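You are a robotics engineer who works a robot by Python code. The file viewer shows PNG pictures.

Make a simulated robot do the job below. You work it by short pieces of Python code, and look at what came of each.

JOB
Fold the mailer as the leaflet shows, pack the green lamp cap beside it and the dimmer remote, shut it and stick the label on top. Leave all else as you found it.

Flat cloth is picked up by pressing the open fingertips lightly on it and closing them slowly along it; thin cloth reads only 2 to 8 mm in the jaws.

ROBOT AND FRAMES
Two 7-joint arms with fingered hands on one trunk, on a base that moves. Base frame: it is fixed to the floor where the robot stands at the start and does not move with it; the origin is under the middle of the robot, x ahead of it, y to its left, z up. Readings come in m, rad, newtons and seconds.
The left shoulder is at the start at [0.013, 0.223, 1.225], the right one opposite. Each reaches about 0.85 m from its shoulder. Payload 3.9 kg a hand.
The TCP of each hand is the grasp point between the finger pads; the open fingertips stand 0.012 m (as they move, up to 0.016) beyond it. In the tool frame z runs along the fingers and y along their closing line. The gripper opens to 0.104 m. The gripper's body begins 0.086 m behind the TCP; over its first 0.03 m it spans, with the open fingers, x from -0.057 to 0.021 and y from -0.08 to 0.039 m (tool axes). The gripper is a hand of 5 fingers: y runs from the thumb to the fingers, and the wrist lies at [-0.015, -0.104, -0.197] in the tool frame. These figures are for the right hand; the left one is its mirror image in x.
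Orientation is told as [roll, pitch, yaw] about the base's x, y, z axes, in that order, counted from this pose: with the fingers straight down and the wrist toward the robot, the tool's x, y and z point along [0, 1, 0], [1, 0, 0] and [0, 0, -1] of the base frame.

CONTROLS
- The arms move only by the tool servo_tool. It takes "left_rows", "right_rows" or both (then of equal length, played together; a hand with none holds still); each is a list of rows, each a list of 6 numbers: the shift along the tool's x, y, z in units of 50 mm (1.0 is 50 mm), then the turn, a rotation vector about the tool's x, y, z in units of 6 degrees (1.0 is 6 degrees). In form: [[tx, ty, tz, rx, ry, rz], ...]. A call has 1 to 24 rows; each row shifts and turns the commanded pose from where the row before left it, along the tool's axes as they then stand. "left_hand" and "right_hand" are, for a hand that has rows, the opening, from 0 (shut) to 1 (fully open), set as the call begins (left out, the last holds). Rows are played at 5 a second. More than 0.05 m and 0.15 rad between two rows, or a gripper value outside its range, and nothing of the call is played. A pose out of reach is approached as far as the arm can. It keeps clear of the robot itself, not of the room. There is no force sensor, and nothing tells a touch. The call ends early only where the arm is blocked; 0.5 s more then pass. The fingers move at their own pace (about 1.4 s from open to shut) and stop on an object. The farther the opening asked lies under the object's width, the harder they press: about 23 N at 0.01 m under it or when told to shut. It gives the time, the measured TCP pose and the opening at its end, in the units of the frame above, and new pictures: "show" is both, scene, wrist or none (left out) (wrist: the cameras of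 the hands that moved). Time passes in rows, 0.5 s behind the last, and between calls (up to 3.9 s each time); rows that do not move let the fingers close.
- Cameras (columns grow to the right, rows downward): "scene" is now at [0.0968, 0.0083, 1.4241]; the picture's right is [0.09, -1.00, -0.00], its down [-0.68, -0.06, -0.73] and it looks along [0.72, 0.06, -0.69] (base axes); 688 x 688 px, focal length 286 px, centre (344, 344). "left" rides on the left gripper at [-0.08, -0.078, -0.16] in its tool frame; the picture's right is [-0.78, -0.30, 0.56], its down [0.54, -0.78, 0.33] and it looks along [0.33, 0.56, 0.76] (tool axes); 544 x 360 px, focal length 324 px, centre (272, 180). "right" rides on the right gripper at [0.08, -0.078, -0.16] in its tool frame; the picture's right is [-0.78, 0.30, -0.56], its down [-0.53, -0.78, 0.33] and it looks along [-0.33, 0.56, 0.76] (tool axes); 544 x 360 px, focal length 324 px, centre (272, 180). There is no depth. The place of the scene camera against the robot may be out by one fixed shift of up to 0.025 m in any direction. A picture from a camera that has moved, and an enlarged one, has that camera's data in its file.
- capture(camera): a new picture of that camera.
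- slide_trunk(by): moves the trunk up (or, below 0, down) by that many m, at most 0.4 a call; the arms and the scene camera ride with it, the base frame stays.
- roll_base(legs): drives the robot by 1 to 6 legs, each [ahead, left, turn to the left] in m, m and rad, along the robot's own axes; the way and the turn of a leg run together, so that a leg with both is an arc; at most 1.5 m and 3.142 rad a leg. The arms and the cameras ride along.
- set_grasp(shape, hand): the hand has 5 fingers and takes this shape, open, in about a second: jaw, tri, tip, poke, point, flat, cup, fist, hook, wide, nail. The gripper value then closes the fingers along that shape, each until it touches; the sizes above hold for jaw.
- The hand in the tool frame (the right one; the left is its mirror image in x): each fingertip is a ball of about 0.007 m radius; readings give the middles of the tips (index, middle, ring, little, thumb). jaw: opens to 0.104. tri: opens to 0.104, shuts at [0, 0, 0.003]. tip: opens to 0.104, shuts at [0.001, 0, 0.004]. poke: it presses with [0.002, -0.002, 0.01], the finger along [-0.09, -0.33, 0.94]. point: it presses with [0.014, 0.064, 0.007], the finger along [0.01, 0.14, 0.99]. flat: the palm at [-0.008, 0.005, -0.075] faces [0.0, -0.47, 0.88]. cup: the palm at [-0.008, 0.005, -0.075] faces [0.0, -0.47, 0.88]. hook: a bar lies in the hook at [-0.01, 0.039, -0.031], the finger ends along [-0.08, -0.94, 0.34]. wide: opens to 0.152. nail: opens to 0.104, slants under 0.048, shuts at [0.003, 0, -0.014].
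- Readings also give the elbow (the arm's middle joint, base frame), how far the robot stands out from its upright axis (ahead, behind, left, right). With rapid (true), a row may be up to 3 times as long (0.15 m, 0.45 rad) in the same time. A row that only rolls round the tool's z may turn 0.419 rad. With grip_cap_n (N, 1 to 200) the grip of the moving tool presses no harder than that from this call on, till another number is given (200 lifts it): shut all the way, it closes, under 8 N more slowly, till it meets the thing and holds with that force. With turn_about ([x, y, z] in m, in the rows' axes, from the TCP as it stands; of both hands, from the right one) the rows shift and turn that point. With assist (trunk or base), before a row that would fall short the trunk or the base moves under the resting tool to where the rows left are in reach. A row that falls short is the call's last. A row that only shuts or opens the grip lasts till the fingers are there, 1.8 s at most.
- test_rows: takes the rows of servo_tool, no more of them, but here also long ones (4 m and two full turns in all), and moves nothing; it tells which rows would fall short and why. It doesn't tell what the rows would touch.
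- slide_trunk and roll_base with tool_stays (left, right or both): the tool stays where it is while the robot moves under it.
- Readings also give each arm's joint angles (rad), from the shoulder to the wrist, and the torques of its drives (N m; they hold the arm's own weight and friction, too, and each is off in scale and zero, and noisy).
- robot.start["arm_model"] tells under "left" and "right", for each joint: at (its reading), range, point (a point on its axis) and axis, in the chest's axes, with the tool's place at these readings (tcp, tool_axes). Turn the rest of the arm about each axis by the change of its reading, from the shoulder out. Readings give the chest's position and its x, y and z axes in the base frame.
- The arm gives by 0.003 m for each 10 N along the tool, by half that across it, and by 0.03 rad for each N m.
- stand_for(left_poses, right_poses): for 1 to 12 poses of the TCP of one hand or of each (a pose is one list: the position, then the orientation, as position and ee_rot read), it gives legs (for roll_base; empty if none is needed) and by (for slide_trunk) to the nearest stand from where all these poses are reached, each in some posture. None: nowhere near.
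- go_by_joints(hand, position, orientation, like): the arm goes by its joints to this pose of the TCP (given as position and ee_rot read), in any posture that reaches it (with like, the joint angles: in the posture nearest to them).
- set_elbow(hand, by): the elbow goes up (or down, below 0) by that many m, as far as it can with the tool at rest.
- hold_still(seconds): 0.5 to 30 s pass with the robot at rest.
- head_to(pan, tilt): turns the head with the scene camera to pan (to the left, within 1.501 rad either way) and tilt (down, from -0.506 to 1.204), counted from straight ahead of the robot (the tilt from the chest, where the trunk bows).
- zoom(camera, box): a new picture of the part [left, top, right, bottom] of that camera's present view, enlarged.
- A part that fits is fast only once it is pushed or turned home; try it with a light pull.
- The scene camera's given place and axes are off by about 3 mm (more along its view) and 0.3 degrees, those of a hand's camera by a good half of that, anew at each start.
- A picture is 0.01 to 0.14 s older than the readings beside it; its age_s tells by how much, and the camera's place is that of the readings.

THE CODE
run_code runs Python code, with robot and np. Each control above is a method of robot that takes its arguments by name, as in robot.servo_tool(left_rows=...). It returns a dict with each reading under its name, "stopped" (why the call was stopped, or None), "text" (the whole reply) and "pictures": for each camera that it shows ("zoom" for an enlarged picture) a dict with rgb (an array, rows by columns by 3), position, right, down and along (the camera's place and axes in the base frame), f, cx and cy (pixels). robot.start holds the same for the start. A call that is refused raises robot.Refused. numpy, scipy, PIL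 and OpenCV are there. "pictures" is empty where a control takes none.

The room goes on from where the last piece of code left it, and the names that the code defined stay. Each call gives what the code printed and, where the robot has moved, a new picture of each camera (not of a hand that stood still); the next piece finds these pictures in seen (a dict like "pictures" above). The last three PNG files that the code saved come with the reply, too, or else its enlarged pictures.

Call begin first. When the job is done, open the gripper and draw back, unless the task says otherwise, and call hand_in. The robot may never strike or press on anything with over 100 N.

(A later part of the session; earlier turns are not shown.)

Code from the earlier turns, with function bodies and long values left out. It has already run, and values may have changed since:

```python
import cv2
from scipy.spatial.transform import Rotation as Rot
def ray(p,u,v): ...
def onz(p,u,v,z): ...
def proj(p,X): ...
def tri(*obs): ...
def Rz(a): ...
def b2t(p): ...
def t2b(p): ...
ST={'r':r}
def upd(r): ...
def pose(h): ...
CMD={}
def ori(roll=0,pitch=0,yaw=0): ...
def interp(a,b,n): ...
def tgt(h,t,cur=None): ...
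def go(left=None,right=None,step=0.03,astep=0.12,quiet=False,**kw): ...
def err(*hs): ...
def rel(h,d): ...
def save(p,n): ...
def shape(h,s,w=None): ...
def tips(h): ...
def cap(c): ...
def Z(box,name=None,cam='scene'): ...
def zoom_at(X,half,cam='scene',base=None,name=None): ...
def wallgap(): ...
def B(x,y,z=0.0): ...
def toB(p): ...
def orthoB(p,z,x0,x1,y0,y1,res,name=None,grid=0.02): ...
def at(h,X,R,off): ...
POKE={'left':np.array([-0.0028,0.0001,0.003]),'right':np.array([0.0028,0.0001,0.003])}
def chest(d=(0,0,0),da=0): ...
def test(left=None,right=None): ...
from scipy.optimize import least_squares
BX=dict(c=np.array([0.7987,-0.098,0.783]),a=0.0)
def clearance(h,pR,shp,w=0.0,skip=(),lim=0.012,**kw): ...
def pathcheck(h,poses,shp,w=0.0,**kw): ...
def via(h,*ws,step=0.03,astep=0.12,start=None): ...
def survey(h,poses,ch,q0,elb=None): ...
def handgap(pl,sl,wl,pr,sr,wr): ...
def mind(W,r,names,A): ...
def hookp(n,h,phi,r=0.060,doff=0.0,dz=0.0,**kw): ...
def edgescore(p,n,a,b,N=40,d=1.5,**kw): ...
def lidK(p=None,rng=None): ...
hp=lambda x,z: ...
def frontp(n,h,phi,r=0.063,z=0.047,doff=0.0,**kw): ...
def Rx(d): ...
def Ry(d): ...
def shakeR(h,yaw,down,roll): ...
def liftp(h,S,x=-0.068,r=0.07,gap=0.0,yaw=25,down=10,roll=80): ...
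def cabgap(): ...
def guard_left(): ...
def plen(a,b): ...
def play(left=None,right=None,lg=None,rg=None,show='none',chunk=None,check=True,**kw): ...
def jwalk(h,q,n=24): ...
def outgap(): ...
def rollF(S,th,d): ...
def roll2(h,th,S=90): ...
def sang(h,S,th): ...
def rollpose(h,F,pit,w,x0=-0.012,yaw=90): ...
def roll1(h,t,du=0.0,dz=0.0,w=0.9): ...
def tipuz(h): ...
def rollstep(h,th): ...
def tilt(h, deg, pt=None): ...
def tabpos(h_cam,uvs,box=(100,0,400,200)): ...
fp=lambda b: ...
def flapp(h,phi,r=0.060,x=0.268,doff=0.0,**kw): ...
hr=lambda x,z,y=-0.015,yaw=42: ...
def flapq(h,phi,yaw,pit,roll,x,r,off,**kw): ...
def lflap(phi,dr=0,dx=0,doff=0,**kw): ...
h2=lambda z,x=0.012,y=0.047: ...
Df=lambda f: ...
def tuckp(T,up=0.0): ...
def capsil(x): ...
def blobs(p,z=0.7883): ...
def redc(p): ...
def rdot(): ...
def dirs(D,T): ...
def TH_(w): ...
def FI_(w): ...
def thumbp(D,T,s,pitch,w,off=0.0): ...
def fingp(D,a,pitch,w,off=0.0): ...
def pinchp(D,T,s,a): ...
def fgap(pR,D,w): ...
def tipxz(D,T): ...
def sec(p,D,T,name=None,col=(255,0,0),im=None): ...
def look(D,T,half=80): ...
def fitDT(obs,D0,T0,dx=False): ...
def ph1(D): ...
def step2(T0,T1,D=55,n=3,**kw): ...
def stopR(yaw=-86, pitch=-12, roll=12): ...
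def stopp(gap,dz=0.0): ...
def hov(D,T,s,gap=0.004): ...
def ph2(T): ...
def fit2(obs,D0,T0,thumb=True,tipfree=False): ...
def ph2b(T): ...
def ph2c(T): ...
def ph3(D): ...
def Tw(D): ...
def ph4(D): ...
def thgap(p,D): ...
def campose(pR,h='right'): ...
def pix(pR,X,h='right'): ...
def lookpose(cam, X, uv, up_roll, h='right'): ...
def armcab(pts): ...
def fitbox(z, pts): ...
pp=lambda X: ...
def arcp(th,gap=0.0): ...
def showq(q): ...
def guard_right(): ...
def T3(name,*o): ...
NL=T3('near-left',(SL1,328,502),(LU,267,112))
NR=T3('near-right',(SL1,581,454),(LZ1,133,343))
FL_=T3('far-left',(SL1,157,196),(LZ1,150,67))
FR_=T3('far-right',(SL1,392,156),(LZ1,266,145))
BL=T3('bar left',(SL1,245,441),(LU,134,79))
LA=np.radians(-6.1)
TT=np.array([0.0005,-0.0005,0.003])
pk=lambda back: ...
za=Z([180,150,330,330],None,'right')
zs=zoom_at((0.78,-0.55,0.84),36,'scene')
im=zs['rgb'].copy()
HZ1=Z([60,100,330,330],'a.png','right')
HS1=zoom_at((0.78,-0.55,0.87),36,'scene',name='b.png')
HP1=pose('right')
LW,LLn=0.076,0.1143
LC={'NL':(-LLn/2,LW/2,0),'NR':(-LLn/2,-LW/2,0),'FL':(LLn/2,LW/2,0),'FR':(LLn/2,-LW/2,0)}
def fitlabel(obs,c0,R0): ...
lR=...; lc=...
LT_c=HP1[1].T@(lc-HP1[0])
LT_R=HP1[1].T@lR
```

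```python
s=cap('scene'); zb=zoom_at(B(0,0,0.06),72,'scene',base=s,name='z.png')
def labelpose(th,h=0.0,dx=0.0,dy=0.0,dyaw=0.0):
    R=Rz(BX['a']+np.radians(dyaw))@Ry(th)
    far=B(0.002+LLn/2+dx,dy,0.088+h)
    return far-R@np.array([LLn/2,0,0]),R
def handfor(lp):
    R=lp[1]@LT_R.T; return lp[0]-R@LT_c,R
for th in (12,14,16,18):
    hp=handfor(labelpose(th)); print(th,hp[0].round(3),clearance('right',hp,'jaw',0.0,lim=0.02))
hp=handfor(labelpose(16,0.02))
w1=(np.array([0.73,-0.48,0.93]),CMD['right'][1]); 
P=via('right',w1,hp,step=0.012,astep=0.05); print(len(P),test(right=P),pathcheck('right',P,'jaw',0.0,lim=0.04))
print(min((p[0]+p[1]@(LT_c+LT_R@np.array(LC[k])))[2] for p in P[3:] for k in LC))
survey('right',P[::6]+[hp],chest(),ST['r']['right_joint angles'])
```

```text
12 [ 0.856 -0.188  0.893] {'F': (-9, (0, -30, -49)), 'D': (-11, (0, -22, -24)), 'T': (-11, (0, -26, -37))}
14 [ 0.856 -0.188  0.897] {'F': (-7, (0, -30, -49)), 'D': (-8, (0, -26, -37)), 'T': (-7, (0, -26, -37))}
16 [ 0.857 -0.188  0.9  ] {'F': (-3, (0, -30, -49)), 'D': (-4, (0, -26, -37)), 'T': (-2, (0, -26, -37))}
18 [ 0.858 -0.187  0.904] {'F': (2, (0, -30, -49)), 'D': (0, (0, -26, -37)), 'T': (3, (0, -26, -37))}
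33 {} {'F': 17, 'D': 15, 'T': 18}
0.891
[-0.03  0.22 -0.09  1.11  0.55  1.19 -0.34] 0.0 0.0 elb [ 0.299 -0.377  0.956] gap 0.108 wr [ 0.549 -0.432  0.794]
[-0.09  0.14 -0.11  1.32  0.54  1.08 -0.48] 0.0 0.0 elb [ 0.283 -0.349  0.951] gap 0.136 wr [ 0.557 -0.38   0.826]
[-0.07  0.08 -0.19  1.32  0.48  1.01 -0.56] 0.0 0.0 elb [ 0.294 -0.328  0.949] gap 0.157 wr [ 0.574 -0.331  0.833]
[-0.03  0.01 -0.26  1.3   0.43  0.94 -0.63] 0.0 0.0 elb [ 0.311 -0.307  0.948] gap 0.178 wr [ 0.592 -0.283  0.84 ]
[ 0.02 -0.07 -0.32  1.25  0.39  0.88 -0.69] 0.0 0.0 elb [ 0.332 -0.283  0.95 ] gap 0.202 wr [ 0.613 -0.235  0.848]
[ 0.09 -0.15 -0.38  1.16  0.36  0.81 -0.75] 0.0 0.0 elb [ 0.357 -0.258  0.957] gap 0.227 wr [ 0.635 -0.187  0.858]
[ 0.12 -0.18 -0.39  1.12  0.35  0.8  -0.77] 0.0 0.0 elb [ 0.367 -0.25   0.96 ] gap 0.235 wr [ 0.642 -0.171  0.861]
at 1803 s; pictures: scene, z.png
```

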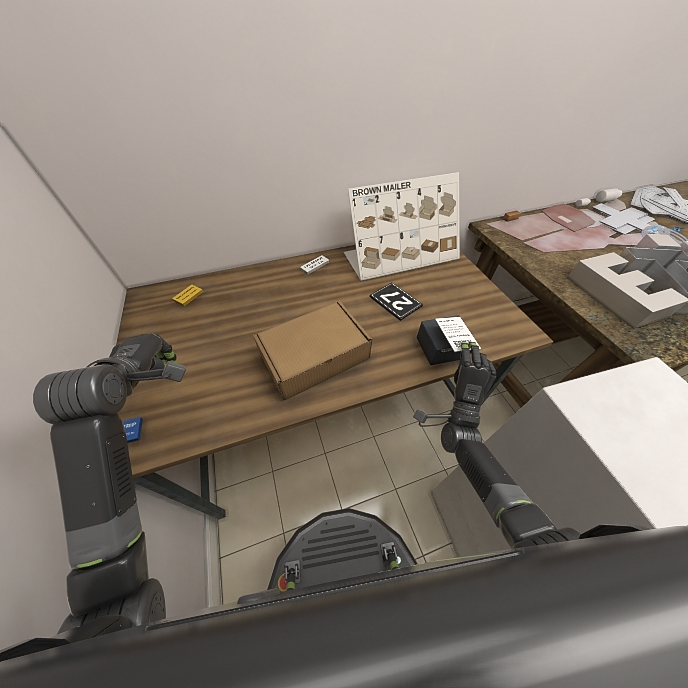

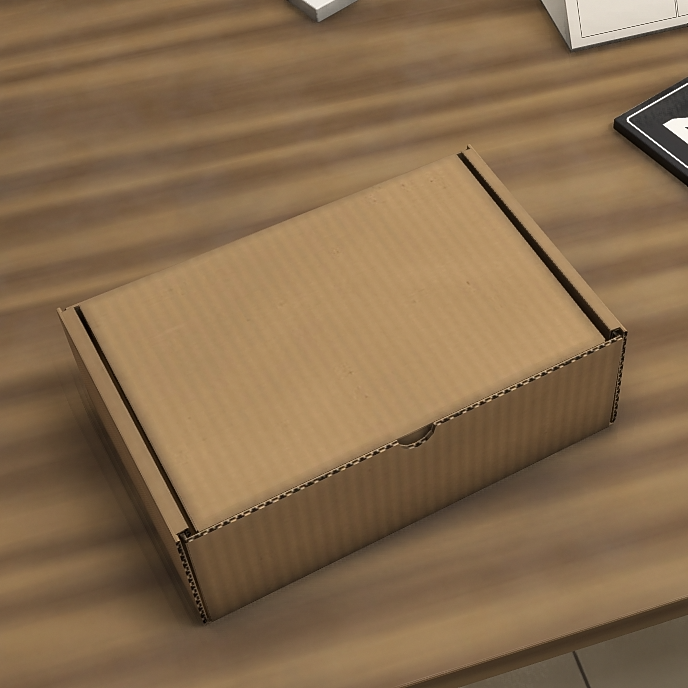

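```python
c_,a_=fitbox(zb,[(179,542),(626,331),(468,146),(58,309)]); print(BX)
BX['c']=np.array([c_[0],c_[1],0.783]); BX['a']=a_
hp=handfor(labelpose(19,0.02))
P=via('right',w1,hp,step=0.012,astep=0.05)
play(right=P,chunk=12); err('right'); print(cabgap(),ST['r']['right_fingertips'])
upd(robot.head_to(pan=0.0,tilt=0.85))
HS2=zoom_at(B(0,0,0.09),62,'scene',name='b.png'); HZ2=Z([40,100,330,360],'a.png','right'); HP2=pose('right')
```

```text
c [ 0.8981 -0.1787] a 0.2058 size 0.2689 0.1758
{'c': array([ 0.9013, -0.18  ,  0.783 ]), 'a': np.float64(0.20433512680843902)}
right at [ 0.8547 -0.1888  0.9256] err mm [-1.2 -2.7  0. ] deg [-0.1 -0.2  0. ] w 0.0 elb [ 0.373 -0.295  0.957]
0.20432036255916947 [[0.0095, 0.0053, 0.0032], [-0.0079, 0.0038, 0.003], [-0.0246, -0.0034, -0.0661], [-0.0373, -0.0052, -0.0708], [0.0007, -0.0047, 0.0028]]
at 1813 s; pictures: scene, right, b.png, a.png
```

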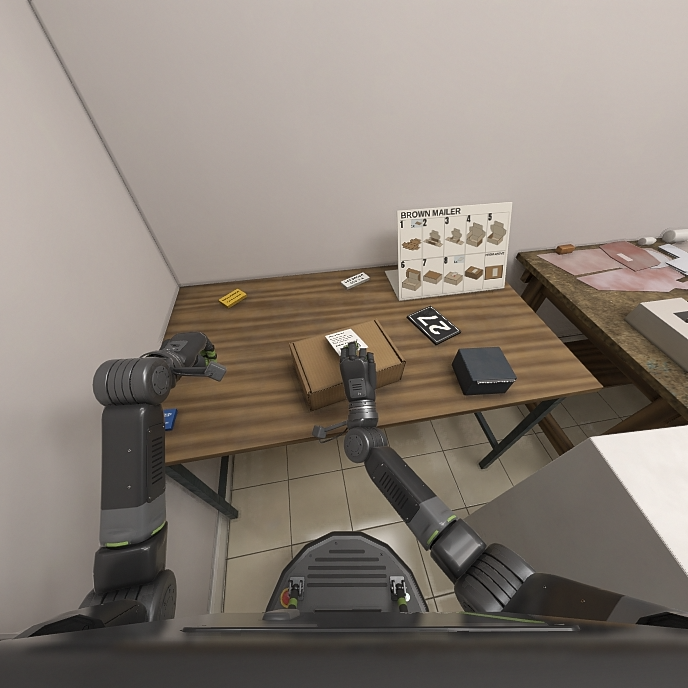

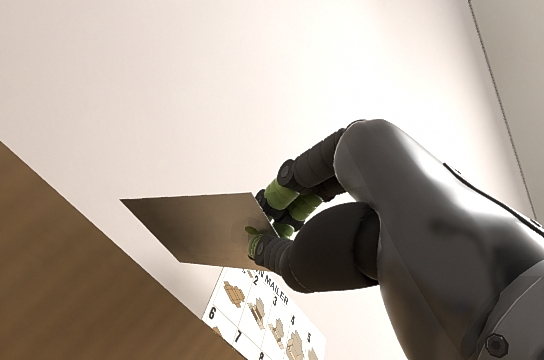

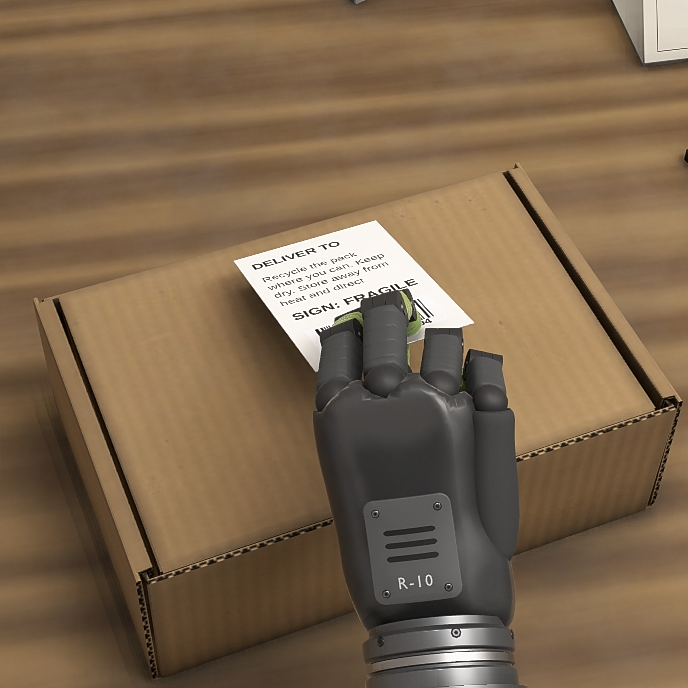

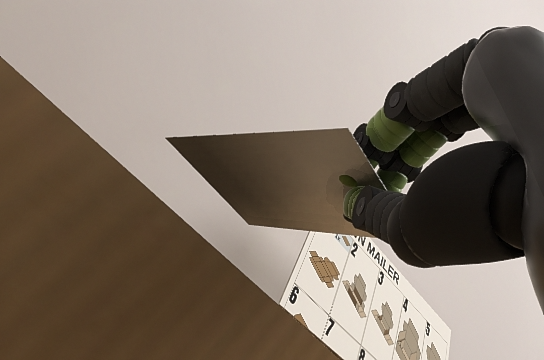

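```python
c_,a_=fitbox(HS2,[(137,579),(681,402),(518,163),(35,298)])
BX['c']=np.array([c_[0],c_[1],0.783]); BX['a']=a_
lc,lR=fitlabel([(HZ2,166,138,'FL'),(HZ2,347,128,'NL'),(HZ2,247,224,'FR'),(HS2,233,260,'FL'),(HS2,376,220,'FR'),(HS2,473,322,'NR')],HP2[0]+HP2[1]@LT_c,HP2[1]@LT_R)
print(toB(lc),Rot.from_matrix(Rz(BX['a']).T@lR).as_euler('xyz',degrees=True))
print(HP2[1].T@(lc-HP2[0]),LT_c); LT_c=HP2[1].T@(lc-HP2[0]); LT_R=HP2[1].T@lR
hp0=handfor(labelpose(19,0.0))
for yaw,pitch in ((-35,-15),(-50,-15),(-60,-15),(-50,-5)):
    Rq=ori(0,pitch,yaw); pl=at('left',B(0.05,0,0.091),Rq,POKE['left'])
    print(yaw,pitch,handgap(pl,'poke',0,hp0,'jaw',0.1),clearance('left',pl,'poke',lim=0.02)); survey('left',[pl],chest(),ST['r']['left_joint angles'])
print(POKE)
```

```text
c [ 0.8984 -0.1792] a 0.2005 size 0.2691 0.1768
res [1.1 0.2 0.3 0.8 0.1 0.1]
[ 0.0025 -0.0003  0.1294] [ 0.8701 18.764   1.061 ]
[0.0214 0.0022 0.044 ] [ 0.0211 -0.      0.046 ]
-35 -15 0.033 {'D': (-7, (-3, 0, 3))}
[ 0.55 -0.14 -0.18  1.17  0.2  -0.85 -0.28] 0.0 0.0 elb [0.554 0.05  1.011] gap 0.27 wr [ 0.832 -0.067  1.04 ]
-50 -15 0.043 {'D': (-7, (-3, 0, 3))}
[ 0.63 -0.11 -0.12  1.06  0.51 -0.93 -0.69] 0.0 0.0 elb [0.577 0.058 1.024] gap 0.262 wr [ 0.863 -0.041  1.04 ]
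-60 -15 0.05 {'D': (-7, (-3, 0, 3))}
[ 0.7  -0.12 -0.03  0.93  0.63 -1.02 -0.96] 0.0 0.0 elb [0.595 0.054 1.041] gap 0.266 wr [ 0.886 -0.028  1.04 ]
-50 -5 0.044 {'D': (-7, (-3, 0, 3))}
[ 0.74 -0.15 -0.12  0.94  0.36 -1.05 -0.6 ] 0.0 0.0 elb [0.6   0.042 1.05 ] gap 0.278 wr [ 0.883 -0.065  1.064]
{'left': array([-0.0028,  0.0001,  0.003 ]), 'right': array([0.0028, 0.0001, 0.003 ])}
at 1813 s; pictures: none, as the robot has not moved
```

```python
Rq=ori(0,-15,-50)
lp=lambda x,y,z: at('left',B(x,y,z),Rq,POKE['left'])
shape('left','poke'); upd(robot.hold_still(seconds=0.8))
P=via('left',(np.array([0.90,0.05,0.97]),ori(0,-15,-20)),lp(0.06,0.08,0.17),lp(0.06,0.0,0.15),step=0.02,astep=0.08)
print(test(left=P),pathcheck('left',P,'poke',lim=0.04),min(handgap(p,'poke',0,CMD['right'],'jaw',0.1) for p in P))
play(left=P); err('left','right'); print(wallgap())
L2=cap('left'); im=L2['rgb'].copy()
def drawlab(p,im,lpz,col):
    pts=np.array([proj(p,t2b(lpz[0]+lpz[1]@np.array(LC[k]))) for k in ('NL','FL','FR','NR')]); cv2.polylines(im,[np.round((pts-.5)*16).astype(np.int32)],True,col,1,cv2.LINE_AA,4)
pr=pose('right'); drawlab(L2,im,(pr[0]+pr[1]@LT_c,pr[1]@LT_R),(0,255,0)); sec(L2,90.5,86,'l.png',im=im)
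```

```text
{} {} 0.062
left at [ 0.959  -0.1627  0.9353] err mm [ 0.2  2.1 -0.6] deg [-0.  -0.  -0.2] w 0.0 elb [0.618 0.126 1.053]
right at [ 0.8552 -0.1902  0.9249] err mm [-0.7 -4.1 -0.7] deg [-0.1 -0.2 -0.1] w 0.0 elb [ 0.372 -0.296  0.955]
0.19362658683234354
at 1824 s; pictures: scene, left, l.png
```

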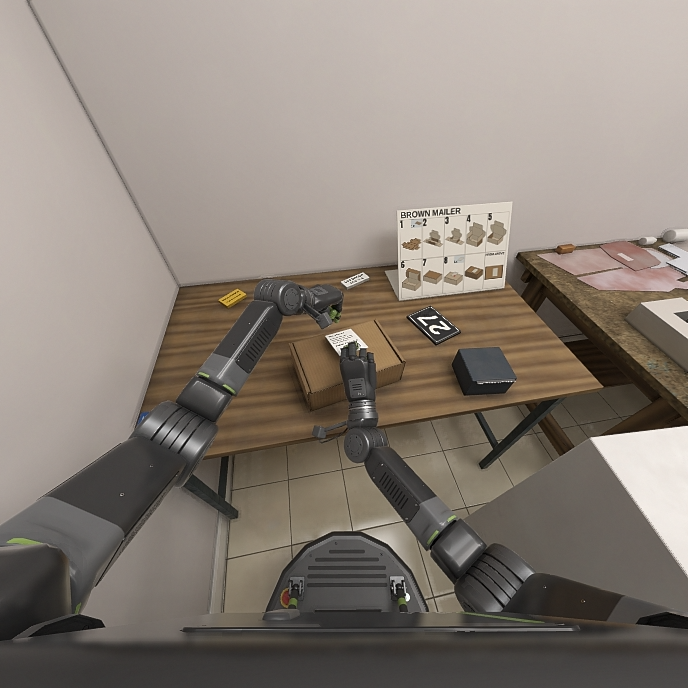

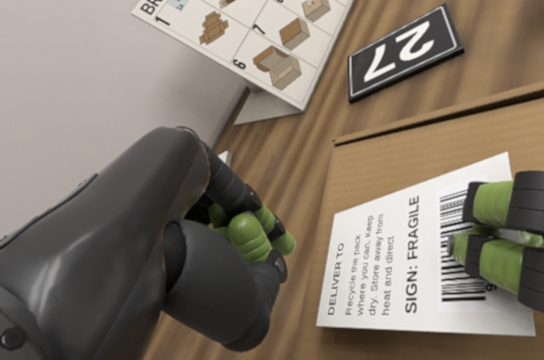

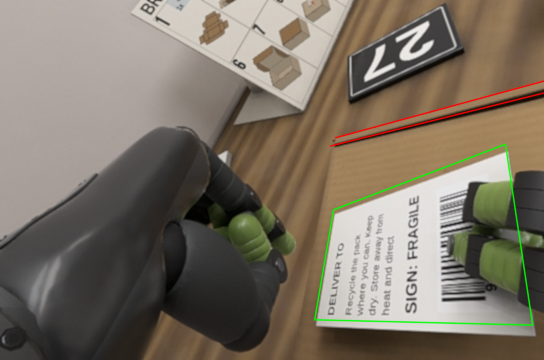

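```python
HS3=zoom_at(B(0,0,0.09),62,'scene'); HZ3=Z([40,100,330,360],None,'right'); pr=pose('right')
lc,lR=fitlabel([(HZ3,166,138,'FL'),(HZ3,347,128,'NL'),(HZ3,247,224,'FR'),(L2,316,326,'FL'),(L2,333,214,'FR'),(L2,507,152,'NR'),(L2,535,336,'NL')],pr[0]+pr[1]@LT_c,pr[1]@LT_R)
print(toB(lc),Rot.from_matrix(Rz(BX['a']).T@lR).as_euler('xyz',degrees=True))
LT_c=pr[1].T@(lc-pr[0]); LT_R=pr[1].T@lR; print(LT_c)
def labnow():
    pr=pose('right'); c=pr[0]+pr[1]@LT_c; R=pr[1]@LT_R
    print('label',{k:toB(c+R@np.array(LC[k])).round(4).tolist() for k in LC},Rot.from_matrix(Rz(BX['a']).T@R).as_euler('xyz',degrees=True).round(1))
    return c,R
bias=CMD['right'][0]-pose('right')[0]
t=handfor(labelpose(19,0.003)); go(right=(t[0]+bias,t[1]),step=0.004,astep=0.02); labnow()
L3=cap('left'); save(L3['rgb'],'l.png'); HS3=zoom_at(B(0,0,0.09),62,'scene',name='b.png'); HZ3=Z([40,100,330,360],'a.png','right')
```

```text
res [3.  1.1 0.9 1.3 1.4 1.8 1.2]
[0.0015 0.0005 0.1287] [ 0.8191 18.3507  0.8638]
[0.0231 0.0023 0.0419]
right at [ 0.8604 -0.1888  0.9068] err mm [ 1.  -3.6 -0.2] deg [0.  0.1 0.2] w 0.0 elb [ 0.388 -0.304  0.962]
label {'NL': [-0.0474, 0.0381, 0.1287], 'NR': [-0.0471, -0.0379, 0.1287], 'FL': [0.0606, 0.0385, 0.0913], 'FR': [0.0609, -0.0375, 0.0913]} [ 0.  19.1  0.2]
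at 1825 s; pictures: scene, right, l.png, b.png, a.png
```

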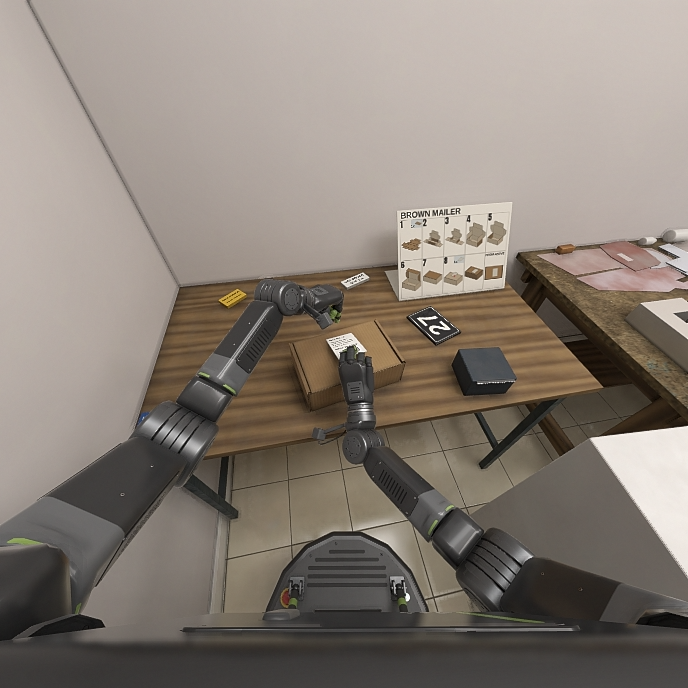

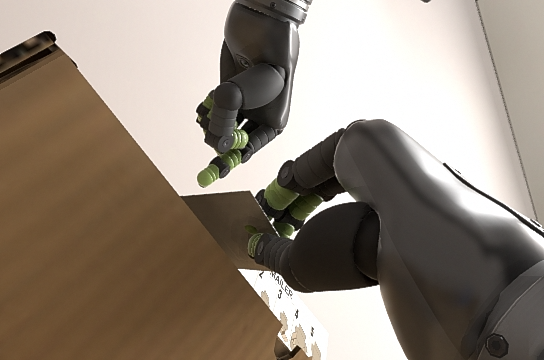

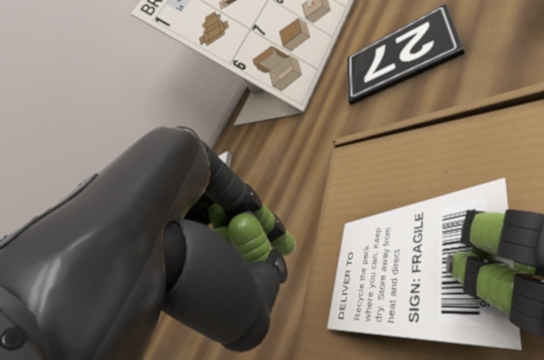

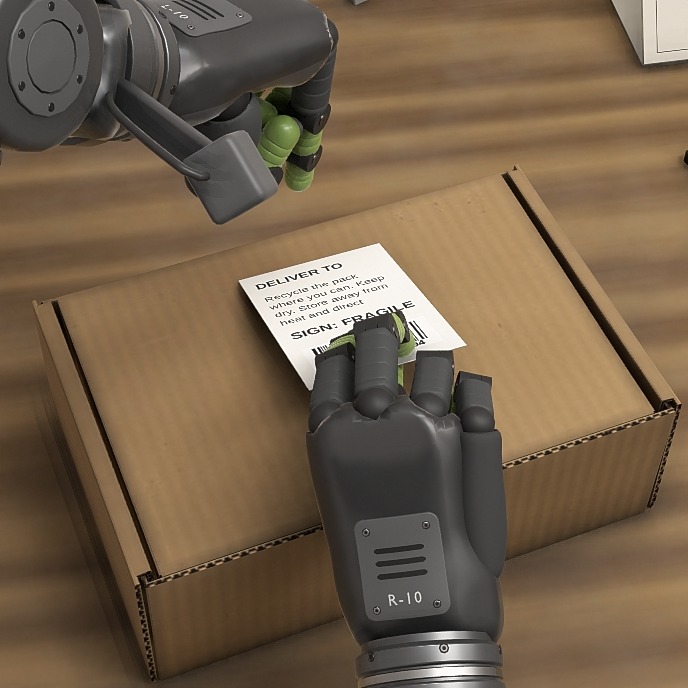

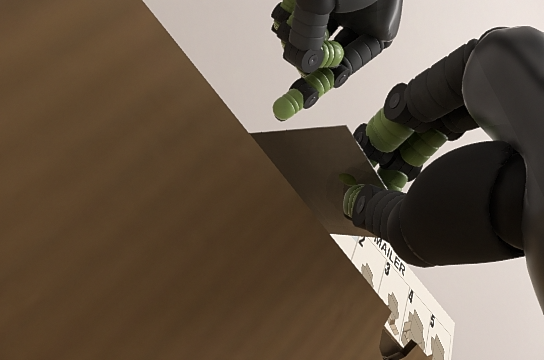

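```python
c_,a_=fitbox(HS3,[(136,582),(680,404),(517,165),(34,300)])
for u,v in ((238,280),(381,244)): 
    X=b2t(onz(HS3,u,v,0.874)); print((Rz(a_).T@(X-np.array([c_[0],c_[1],0.783]))).round(4))
orthoB(HS3,0.089,-0.11,0.11,-0.15,0.15,0.0004,'o.png',grid=0.02)
```

```text
c [ 0.8985 -0.1793] a 0.2005 size 0.2691 0.1764
[0.0619 0.0353 0.091 ]
[ 0.0586 -0.0418  0.091 ]
at 1825 s; pictures: o.png
```

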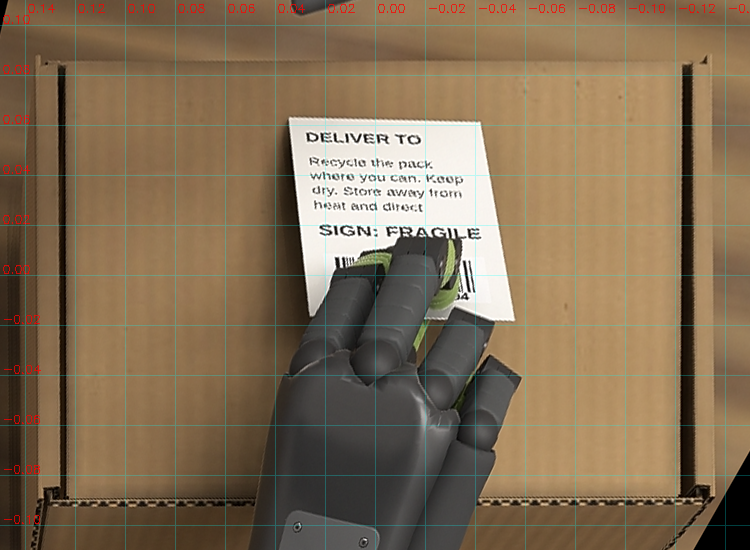

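```python
t=handfor(labelpose(19,0.0,dx=-0.0025,dy=0.003,dyaw=0.5)); go(right=(t[0]+bias,t[1]),step=0.002,astep=0.02); labnow()
L3=Z([280,140,544,360],'l.png','left'); HS3=zoom_at(B(0,0,0.09),62,'scene'); HZ3=Z([130,150,330,330],'a.png','right')
orthoB(HS3,0.087,-0.11,0.11,-0.15,0.15,0.0004,'o.png',grid=0.02); print(ST['r']['right_fingertips'])
```

```text
right at [ 0.8569 -0.186   0.9044] err mm [ 0.3 -2.3  0.4] deg [ 0.   0.1 -0.3] w 0.0 elb [ 0.385 -0.304  0.962]
label {'NL': [-0.0503, 0.0416, 0.1263], 'NR': [-0.05, -0.0344, 0.1263], 'FL': [0.0577, 0.042, 0.0889], 'FR': [0.058, -0.034, 0.0889]} [ 0.  19.1  0.2]
[[0.0083, 0.0077, 0.0039], [-0.0079, 0.0038, 0.003], [-0.0246, -0.0034, -0.0661], [-0.0373, -0.0052, -0.0708], [0.0007, -0.0047, 0.0028]]
at 1827 s; pictures: scene, right, l.png, a.png, o.png
```

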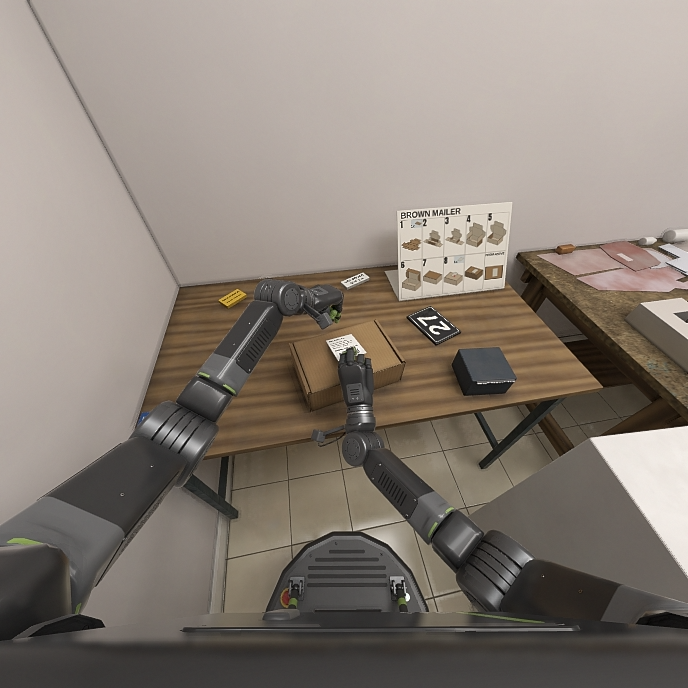

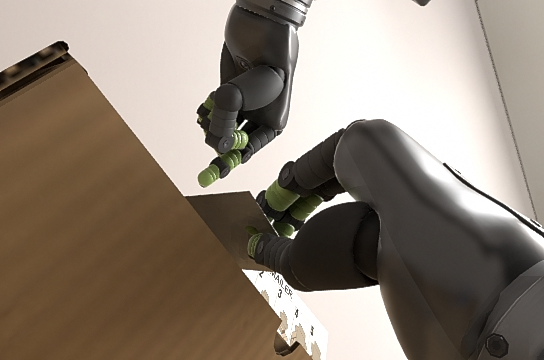

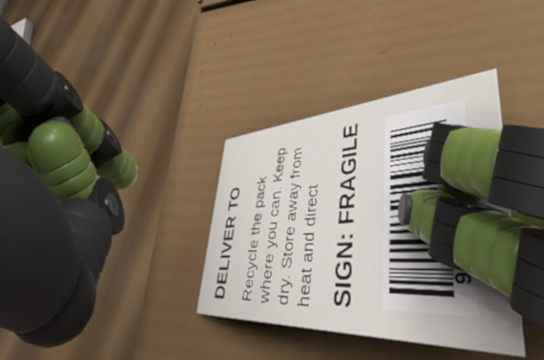

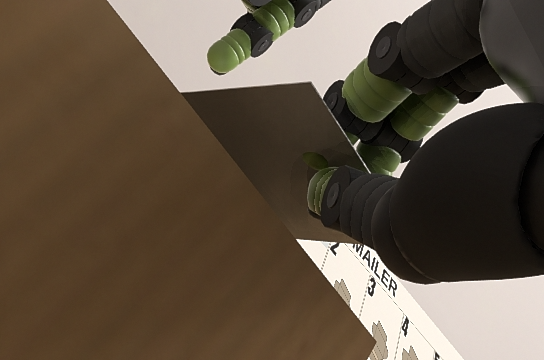

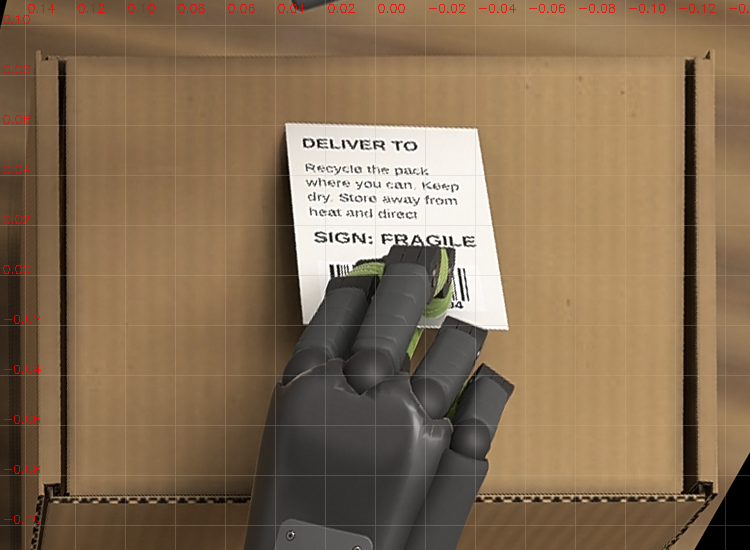

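```python
La=Z([300,130,420,340],'l.png','left'); Sa=zoom_at(B(0.06,0,0.088),30,'scene',name='b.png')
```

```text
at 1827 s; pictures: l.png, b.png
```

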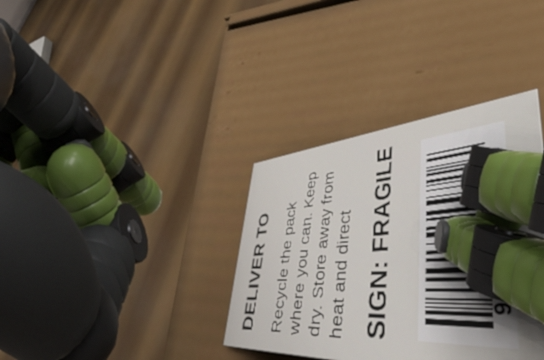

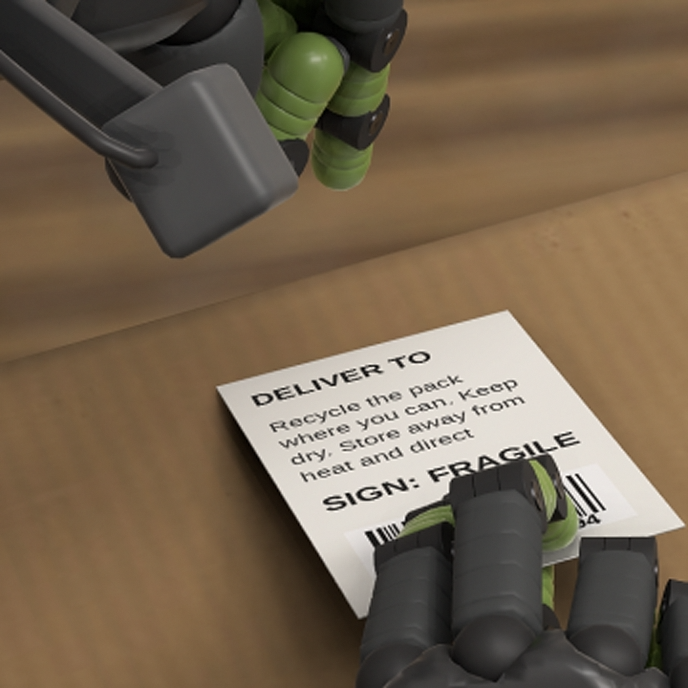

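```python
def plane(p,a,b):
    o,d1=ray(p,*a); _,d2=ray(p,*b); n=np.cross(d1,d2); return o,n/np.linalg.norm(n)
def line2(p1,a1,b1,p2,a2,b2):
    o1,n1=plane(p1,a1,b1); o2,n2=plane(p2,a2,b2); d=np.cross(n1,n2); d/=np.linalg.norm(d)
    X=np.linalg.solve(np.array([n1,n2,d]),np.array([n1@o1,n2@o2,d@t2b(BX['c'])]))
    db=toB(b2t(X+d))-toB(b2t(X)); db*=np.sign(db[1]); print('through',toB(b2t(X)).round(4),'yaw %.2f roll %.2f'%(-np.degrees(db[0]),np.degrees(db[2])))
line2(La,(224,346),(253,163),Sa,(217,386),(508,310))
line2(La,(164,352),(228,32),Sa,(5,364),(683,172))
for o in (((La,224,346),(Sa,217,386)),((La,253,163),(Sa,508,310)),((La,537,90),(Sa,685,525))):
    X,res=tri(*o); print(toB(b2t(X)).round(4),np.round(res,4))
```

```text
through [ 0.0498 -0.0044  0.0984] yaw 0.67 roll 2.87
through [0.0692 0.004  0.107 ] yaw -4.30 roll -4.89
[0.0491 0.0393 0.1009] [0.0001 0.0001]
[ 0.0553 -0.0387  0.0897] [0.0011 0.0011]
[-0.051  -0.036   0.1263] [0.0015 0.0015]
at 1827 s; pictures: none, as the robot has not moved
```

```python
t=handfor(labelpose(19,-0.002,dx=-0.003,dy=0.0045,dyaw=0.8)); go(right=(t[0]+bias,t[1]),step=0.002,astep=0.02); labnow()
L3=Z([280,140,544,360],'l.png','left'); HS3=zoom_at(B(0,0,0.09),62,'scene')
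orthoB(HS3,0.087,-0.11,0.11,-0.15,0.15,0.0004,'o.png',grid=0.02); print(ST['r']['right_fingertips'])
```

```text
right at [ 0.8571 -0.1855  0.903 ] err mm [ 1.1 -2.7  1. ] deg [-0.1 -0.3 -0.1] w 0.0 elb [ 0.387 -0.305  0.962]
label {'NL': [-0.0504, 0.042, 0.1247], 'NR': [-0.0495, -0.034, 0.125], 'FL': [0.0579, 0.0431, 0.088], 'FR': [0.0588, -0.0329, 0.0882]} [-0.2 18.8  0.6]
[[0.0083, 0.0077, 0.0039], [-0.0079, 0.0038, 0.003], [-0.0246, -0.0034, -0.0661], [-0.0373, -0.0052, -0.0708], [0.0007, -0.0047, 0.0028]]
at 1828 s; pictures: scene, l.png, o.png
```

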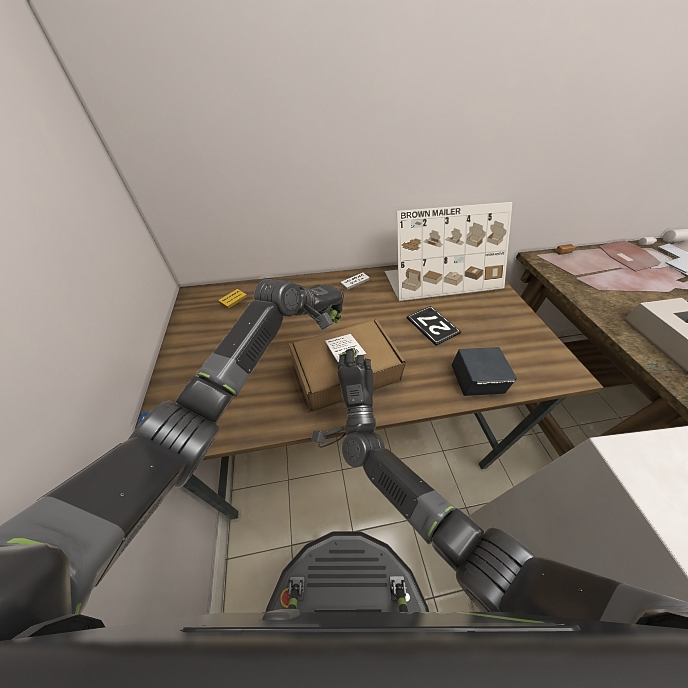

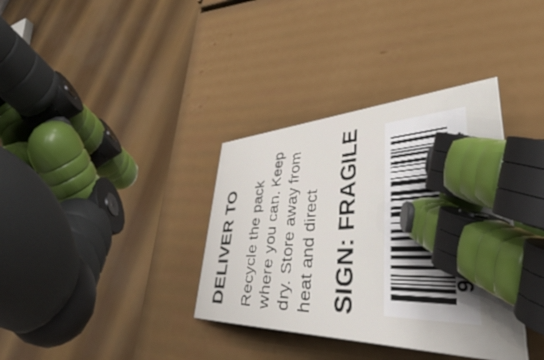

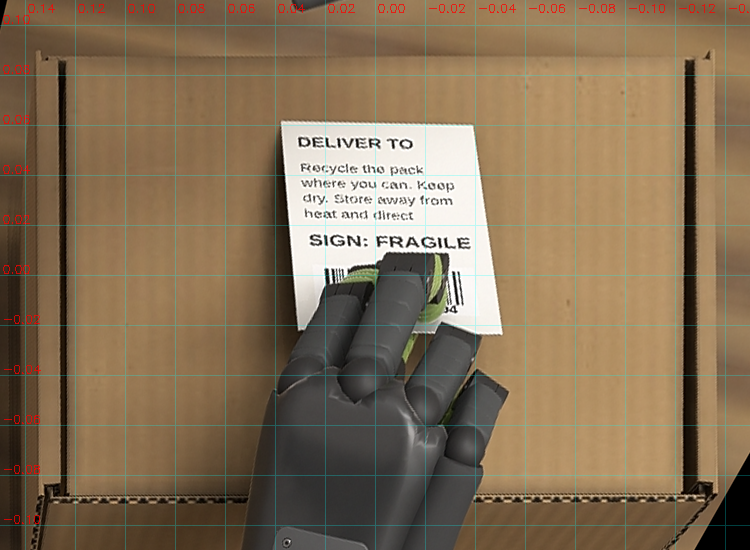

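```python
go(left=lp(0.052,0.002,0.115),step=0.008); e=CMD['left'][0]-pose('left')[0]; print(toB(tips('left')[0]))
t=lp(0.052,0.003,0.102); go(left=(t[0]+e,t[1]),step=0.003); print(toB(tips('left')[0]))
L4=Z([200,160,440,340],'l.png','left'); zoom_at(B(0.04,0,0.088),30,'scene',name='b.png')
```

```text
left at [ 0.9504 -0.1613  0.901 ] err mm [-0.1  3.1  0.1] deg [-0.  -0.  -0.2] w 0.0 elb [0.608 0.127 1.046]
[0.0531 0.0053 0.1146]
left at [ 0.9514 -0.1644  0.8876] err mm [ 1.   2.2 -0.1] deg [-0.  -0.  -0.2] w 0.0 elb [0.61  0.122 1.042]
[0.0535 0.0022 0.1012]
at 1830 s; pictures: scene, left, l.png, b.png
```

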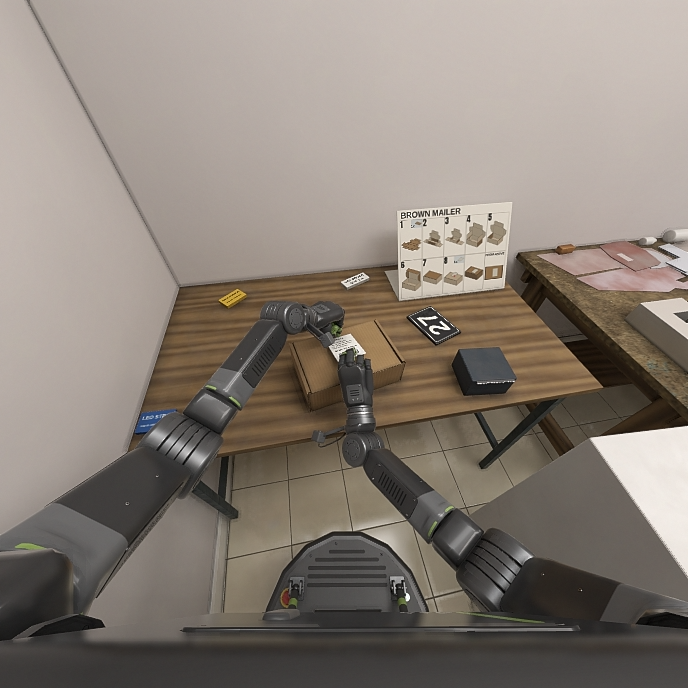

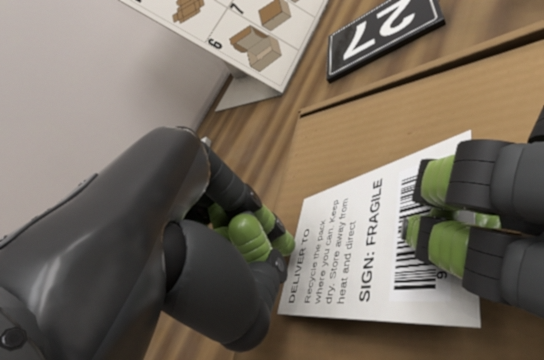

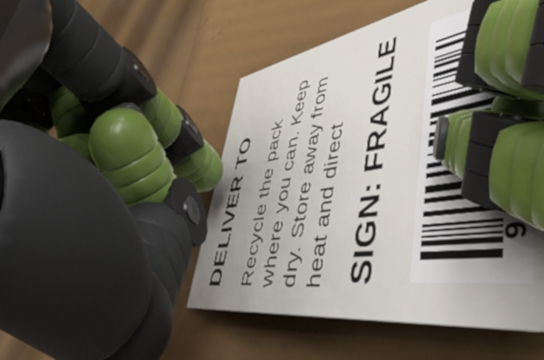

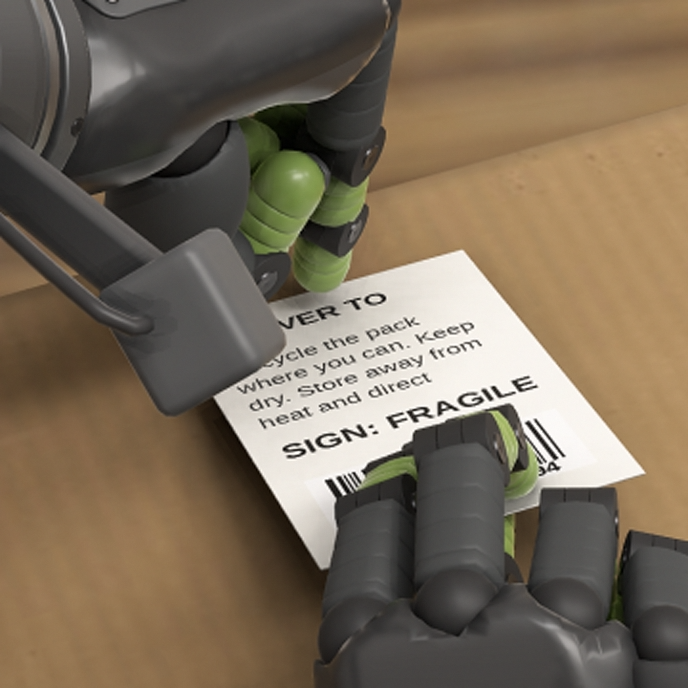

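```python
db=lambda x,y,z: Rz(BX['a'])@np.array([x,y,z])
go(left=rel('left',db(-0.0025,0,-0.002)),step=0.002); print(toB(tips('left')[0]),ST['r']['left_fingertips'][0])
go(left=rel('left',db(0,0,-0.0025)),step=0.0015); print(toB(tips('left')[0]),ST['r']['left_fingertips'][0])
L4=Z([200,160,440,340],'l.png','left'); zoom_at(B(0.04,0,0.088),30,'scene',name='b.png')
```

```text
left at [ 0.9488 -0.1672  0.8872] err mm [ 0.8 -0.1  1.5] deg [-0.  -0.  -0.2] w 0.0 elb [0.609 0.122 1.042]
[ 0.0503 -0.      0.1008] [-0.0022, 0.0, 0.0035]
left at [ 0.9479 -0.1667  0.8836] err mm [-0.1  0.4  0.4] deg [-0.  -0.  -0.2] w 0.0 elb [0.609 0.122 1.042]
[0.0495 0.0006 0.0972] [-0.0022, 0.0, 0.0035]
at 1832 s; pictures: scene, left, l.png, b.png
```

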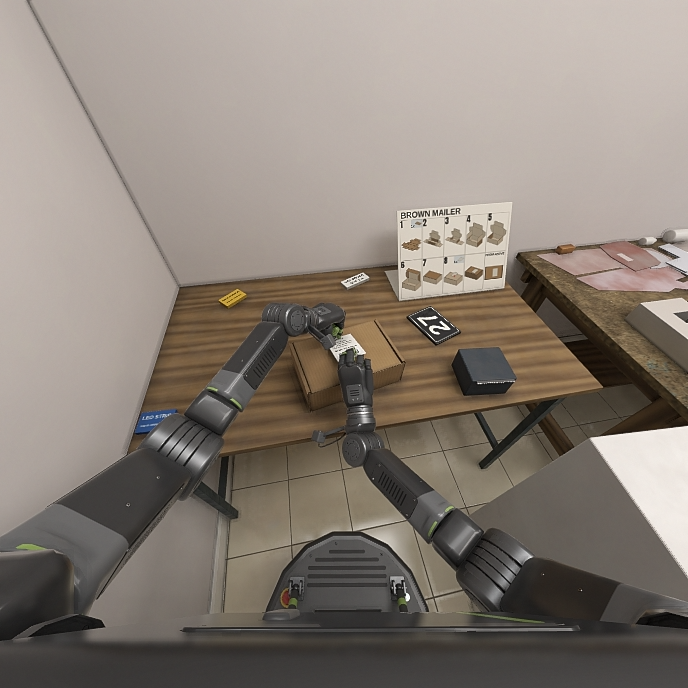

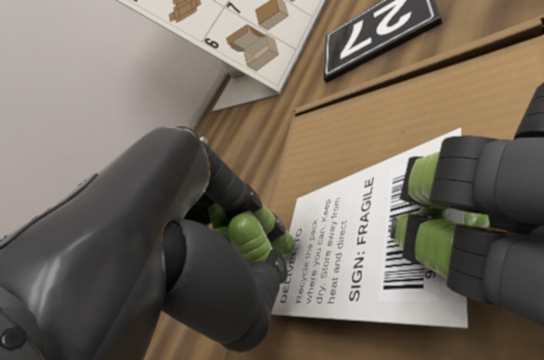

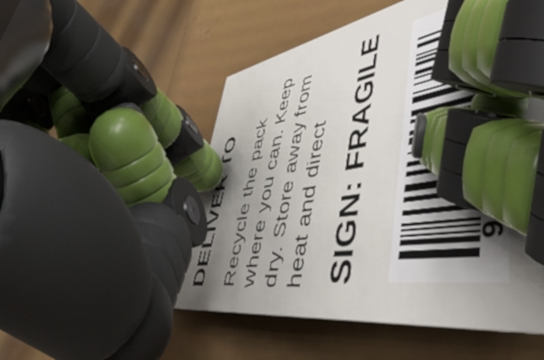

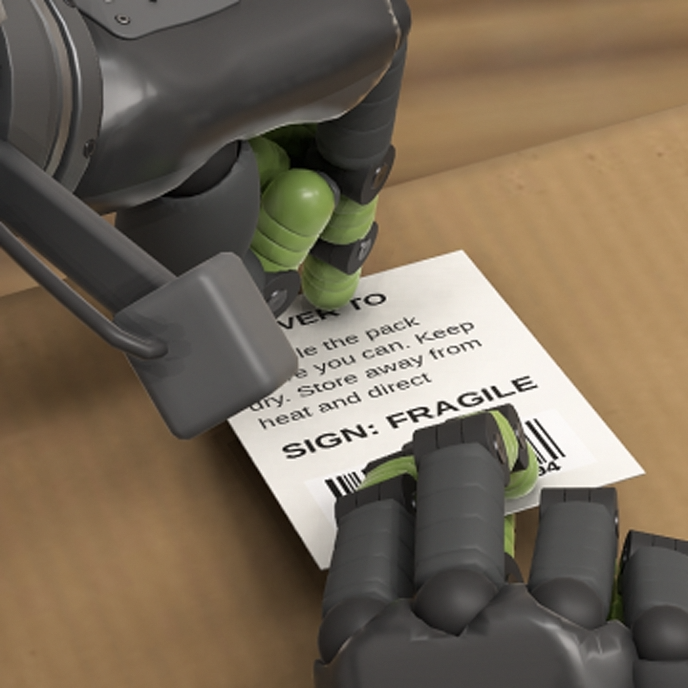

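```python
go(left=rel('left',db(0,0,-0.002)),step=0.001); print(toB(tips('left')[0]),ST['r']['left_fingertips'][0])
up=rel('right',(0,0,0.002))
play(right=[up]*5,rg=0.09); err('right'); print(ST['r']['right_fingertips'])
zoom_at(B(0.0,0,0.088),36,'scene',name='a.png')
PR=via('right',rel('right',db(-0.028,0,0.001)),step=0.003)
PL=interp(CMD['left'],rel('left',db(0,0,-0.0015)),len(PR))
play(left=PL,right=PR); err('left','right'); print(toB(tips('left')[0]))
zoom_at(B(0.0,0,0.088),36,'scene',name='b.png')
```

```text
left at [ 0.9491 -0.1664  0.883 ] err mm [1.2 0.7 1.8] deg [-0.  -0.1 -0.2] w 0.0 elb [0.609 0.122 1.042]
[0.0508 0.0007 0.0966] [-0.0022, 0.0, 0.0035]
Traceback (most recent call last):
  File "code315", line 3, in <module>
    play(right=[up]*5,rg=0.09); err('right'); print(ST['r']['right_fingertips'])
    ~~~~^^^^^^^^^^^^^^^^^^^^^^
  File "code160", line 18, in play
    bad=test(**P)
  File "code27", line 9, in test
    t=robot.test_rows(**{h+'_rows':mkrows(CMD[h],[P[h][i] for i in idx]) for h in P})
                                   ~~~~~~^^^^^^^^^^^^^^^^^^^^^^^^^^^^^^^
  File "code11", line 9, in mkrows
    for p2,R2 in poses:
        ^^^^^
ValueError: too many values to unpack (expected 2)
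at 1833 s; pictures: scene
```

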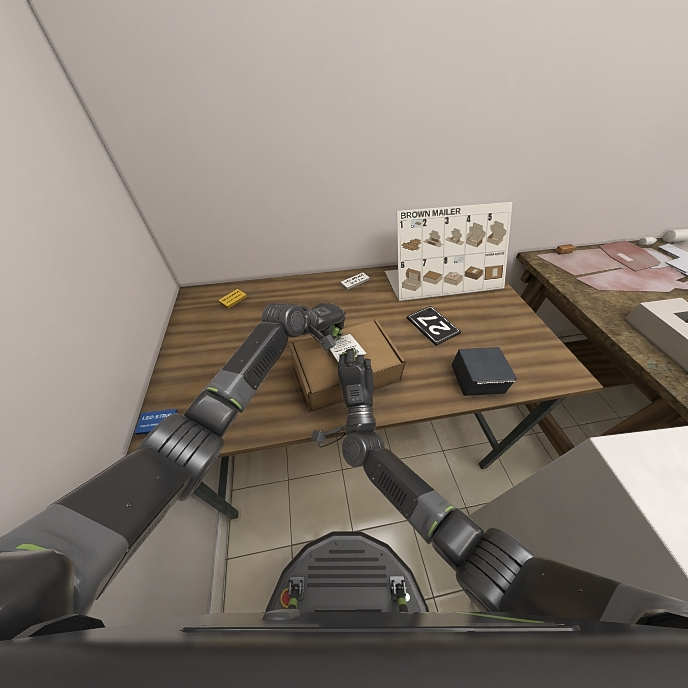

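```python
up=tgt('right',rel('right',(0,0,0.002)))
play(right=[up]*5,rg=0.09); err('right'); print(ST['r']['right_fingertips'])
zoom_at(B(0.0,0,0.088),36,'scene',name='a.png')
PR=via('right',rel('right',db(-0.028,0,0.001)),step=0.003)
PL=interp(CMD['left'],tgt('left',rel('left',db(0,0,-0.0015))),len(PR))
play(left=PL,right=PR); err('left','right'); print(toB(tips('left')[0]))
zoom_at(B(0.0,0,0.088),36,'scene',name='b.png')
```

```text
right at [ 0.8568 -0.1855  0.9045] err mm [ 0.8 -2.7  0.5] deg [-0.  -0.3 -0. ] w 0.0084 elb [ 0.387 -0.305  0.962]
[[0.009, 0.0103, 0.004], [-0.0084, 0.012, 0.0042], [-0.0249, -0.008, -0.0584], [-0.037, -0.0083, -0.064], [0.0003, -0.0116, 0.0028]]
left at [ 0.9489 -0.1656  0.8821] err mm [0.9 1.5 2.4] deg [ 0.1 -0.  -0.2] w 0.0 elb [0.609 0.122 1.042]
right at [ 0.8288 -0.1919  0.9066] err mm [ 0.3 -3.5  1.6] deg [-0.2 -0.2 -0.2] w 0.0085 elb [ 0.354 -0.314  0.956]
[0.0504 0.0006 0.0965]
at 1837 s; pictures: scene, right, a.png, b.png
```

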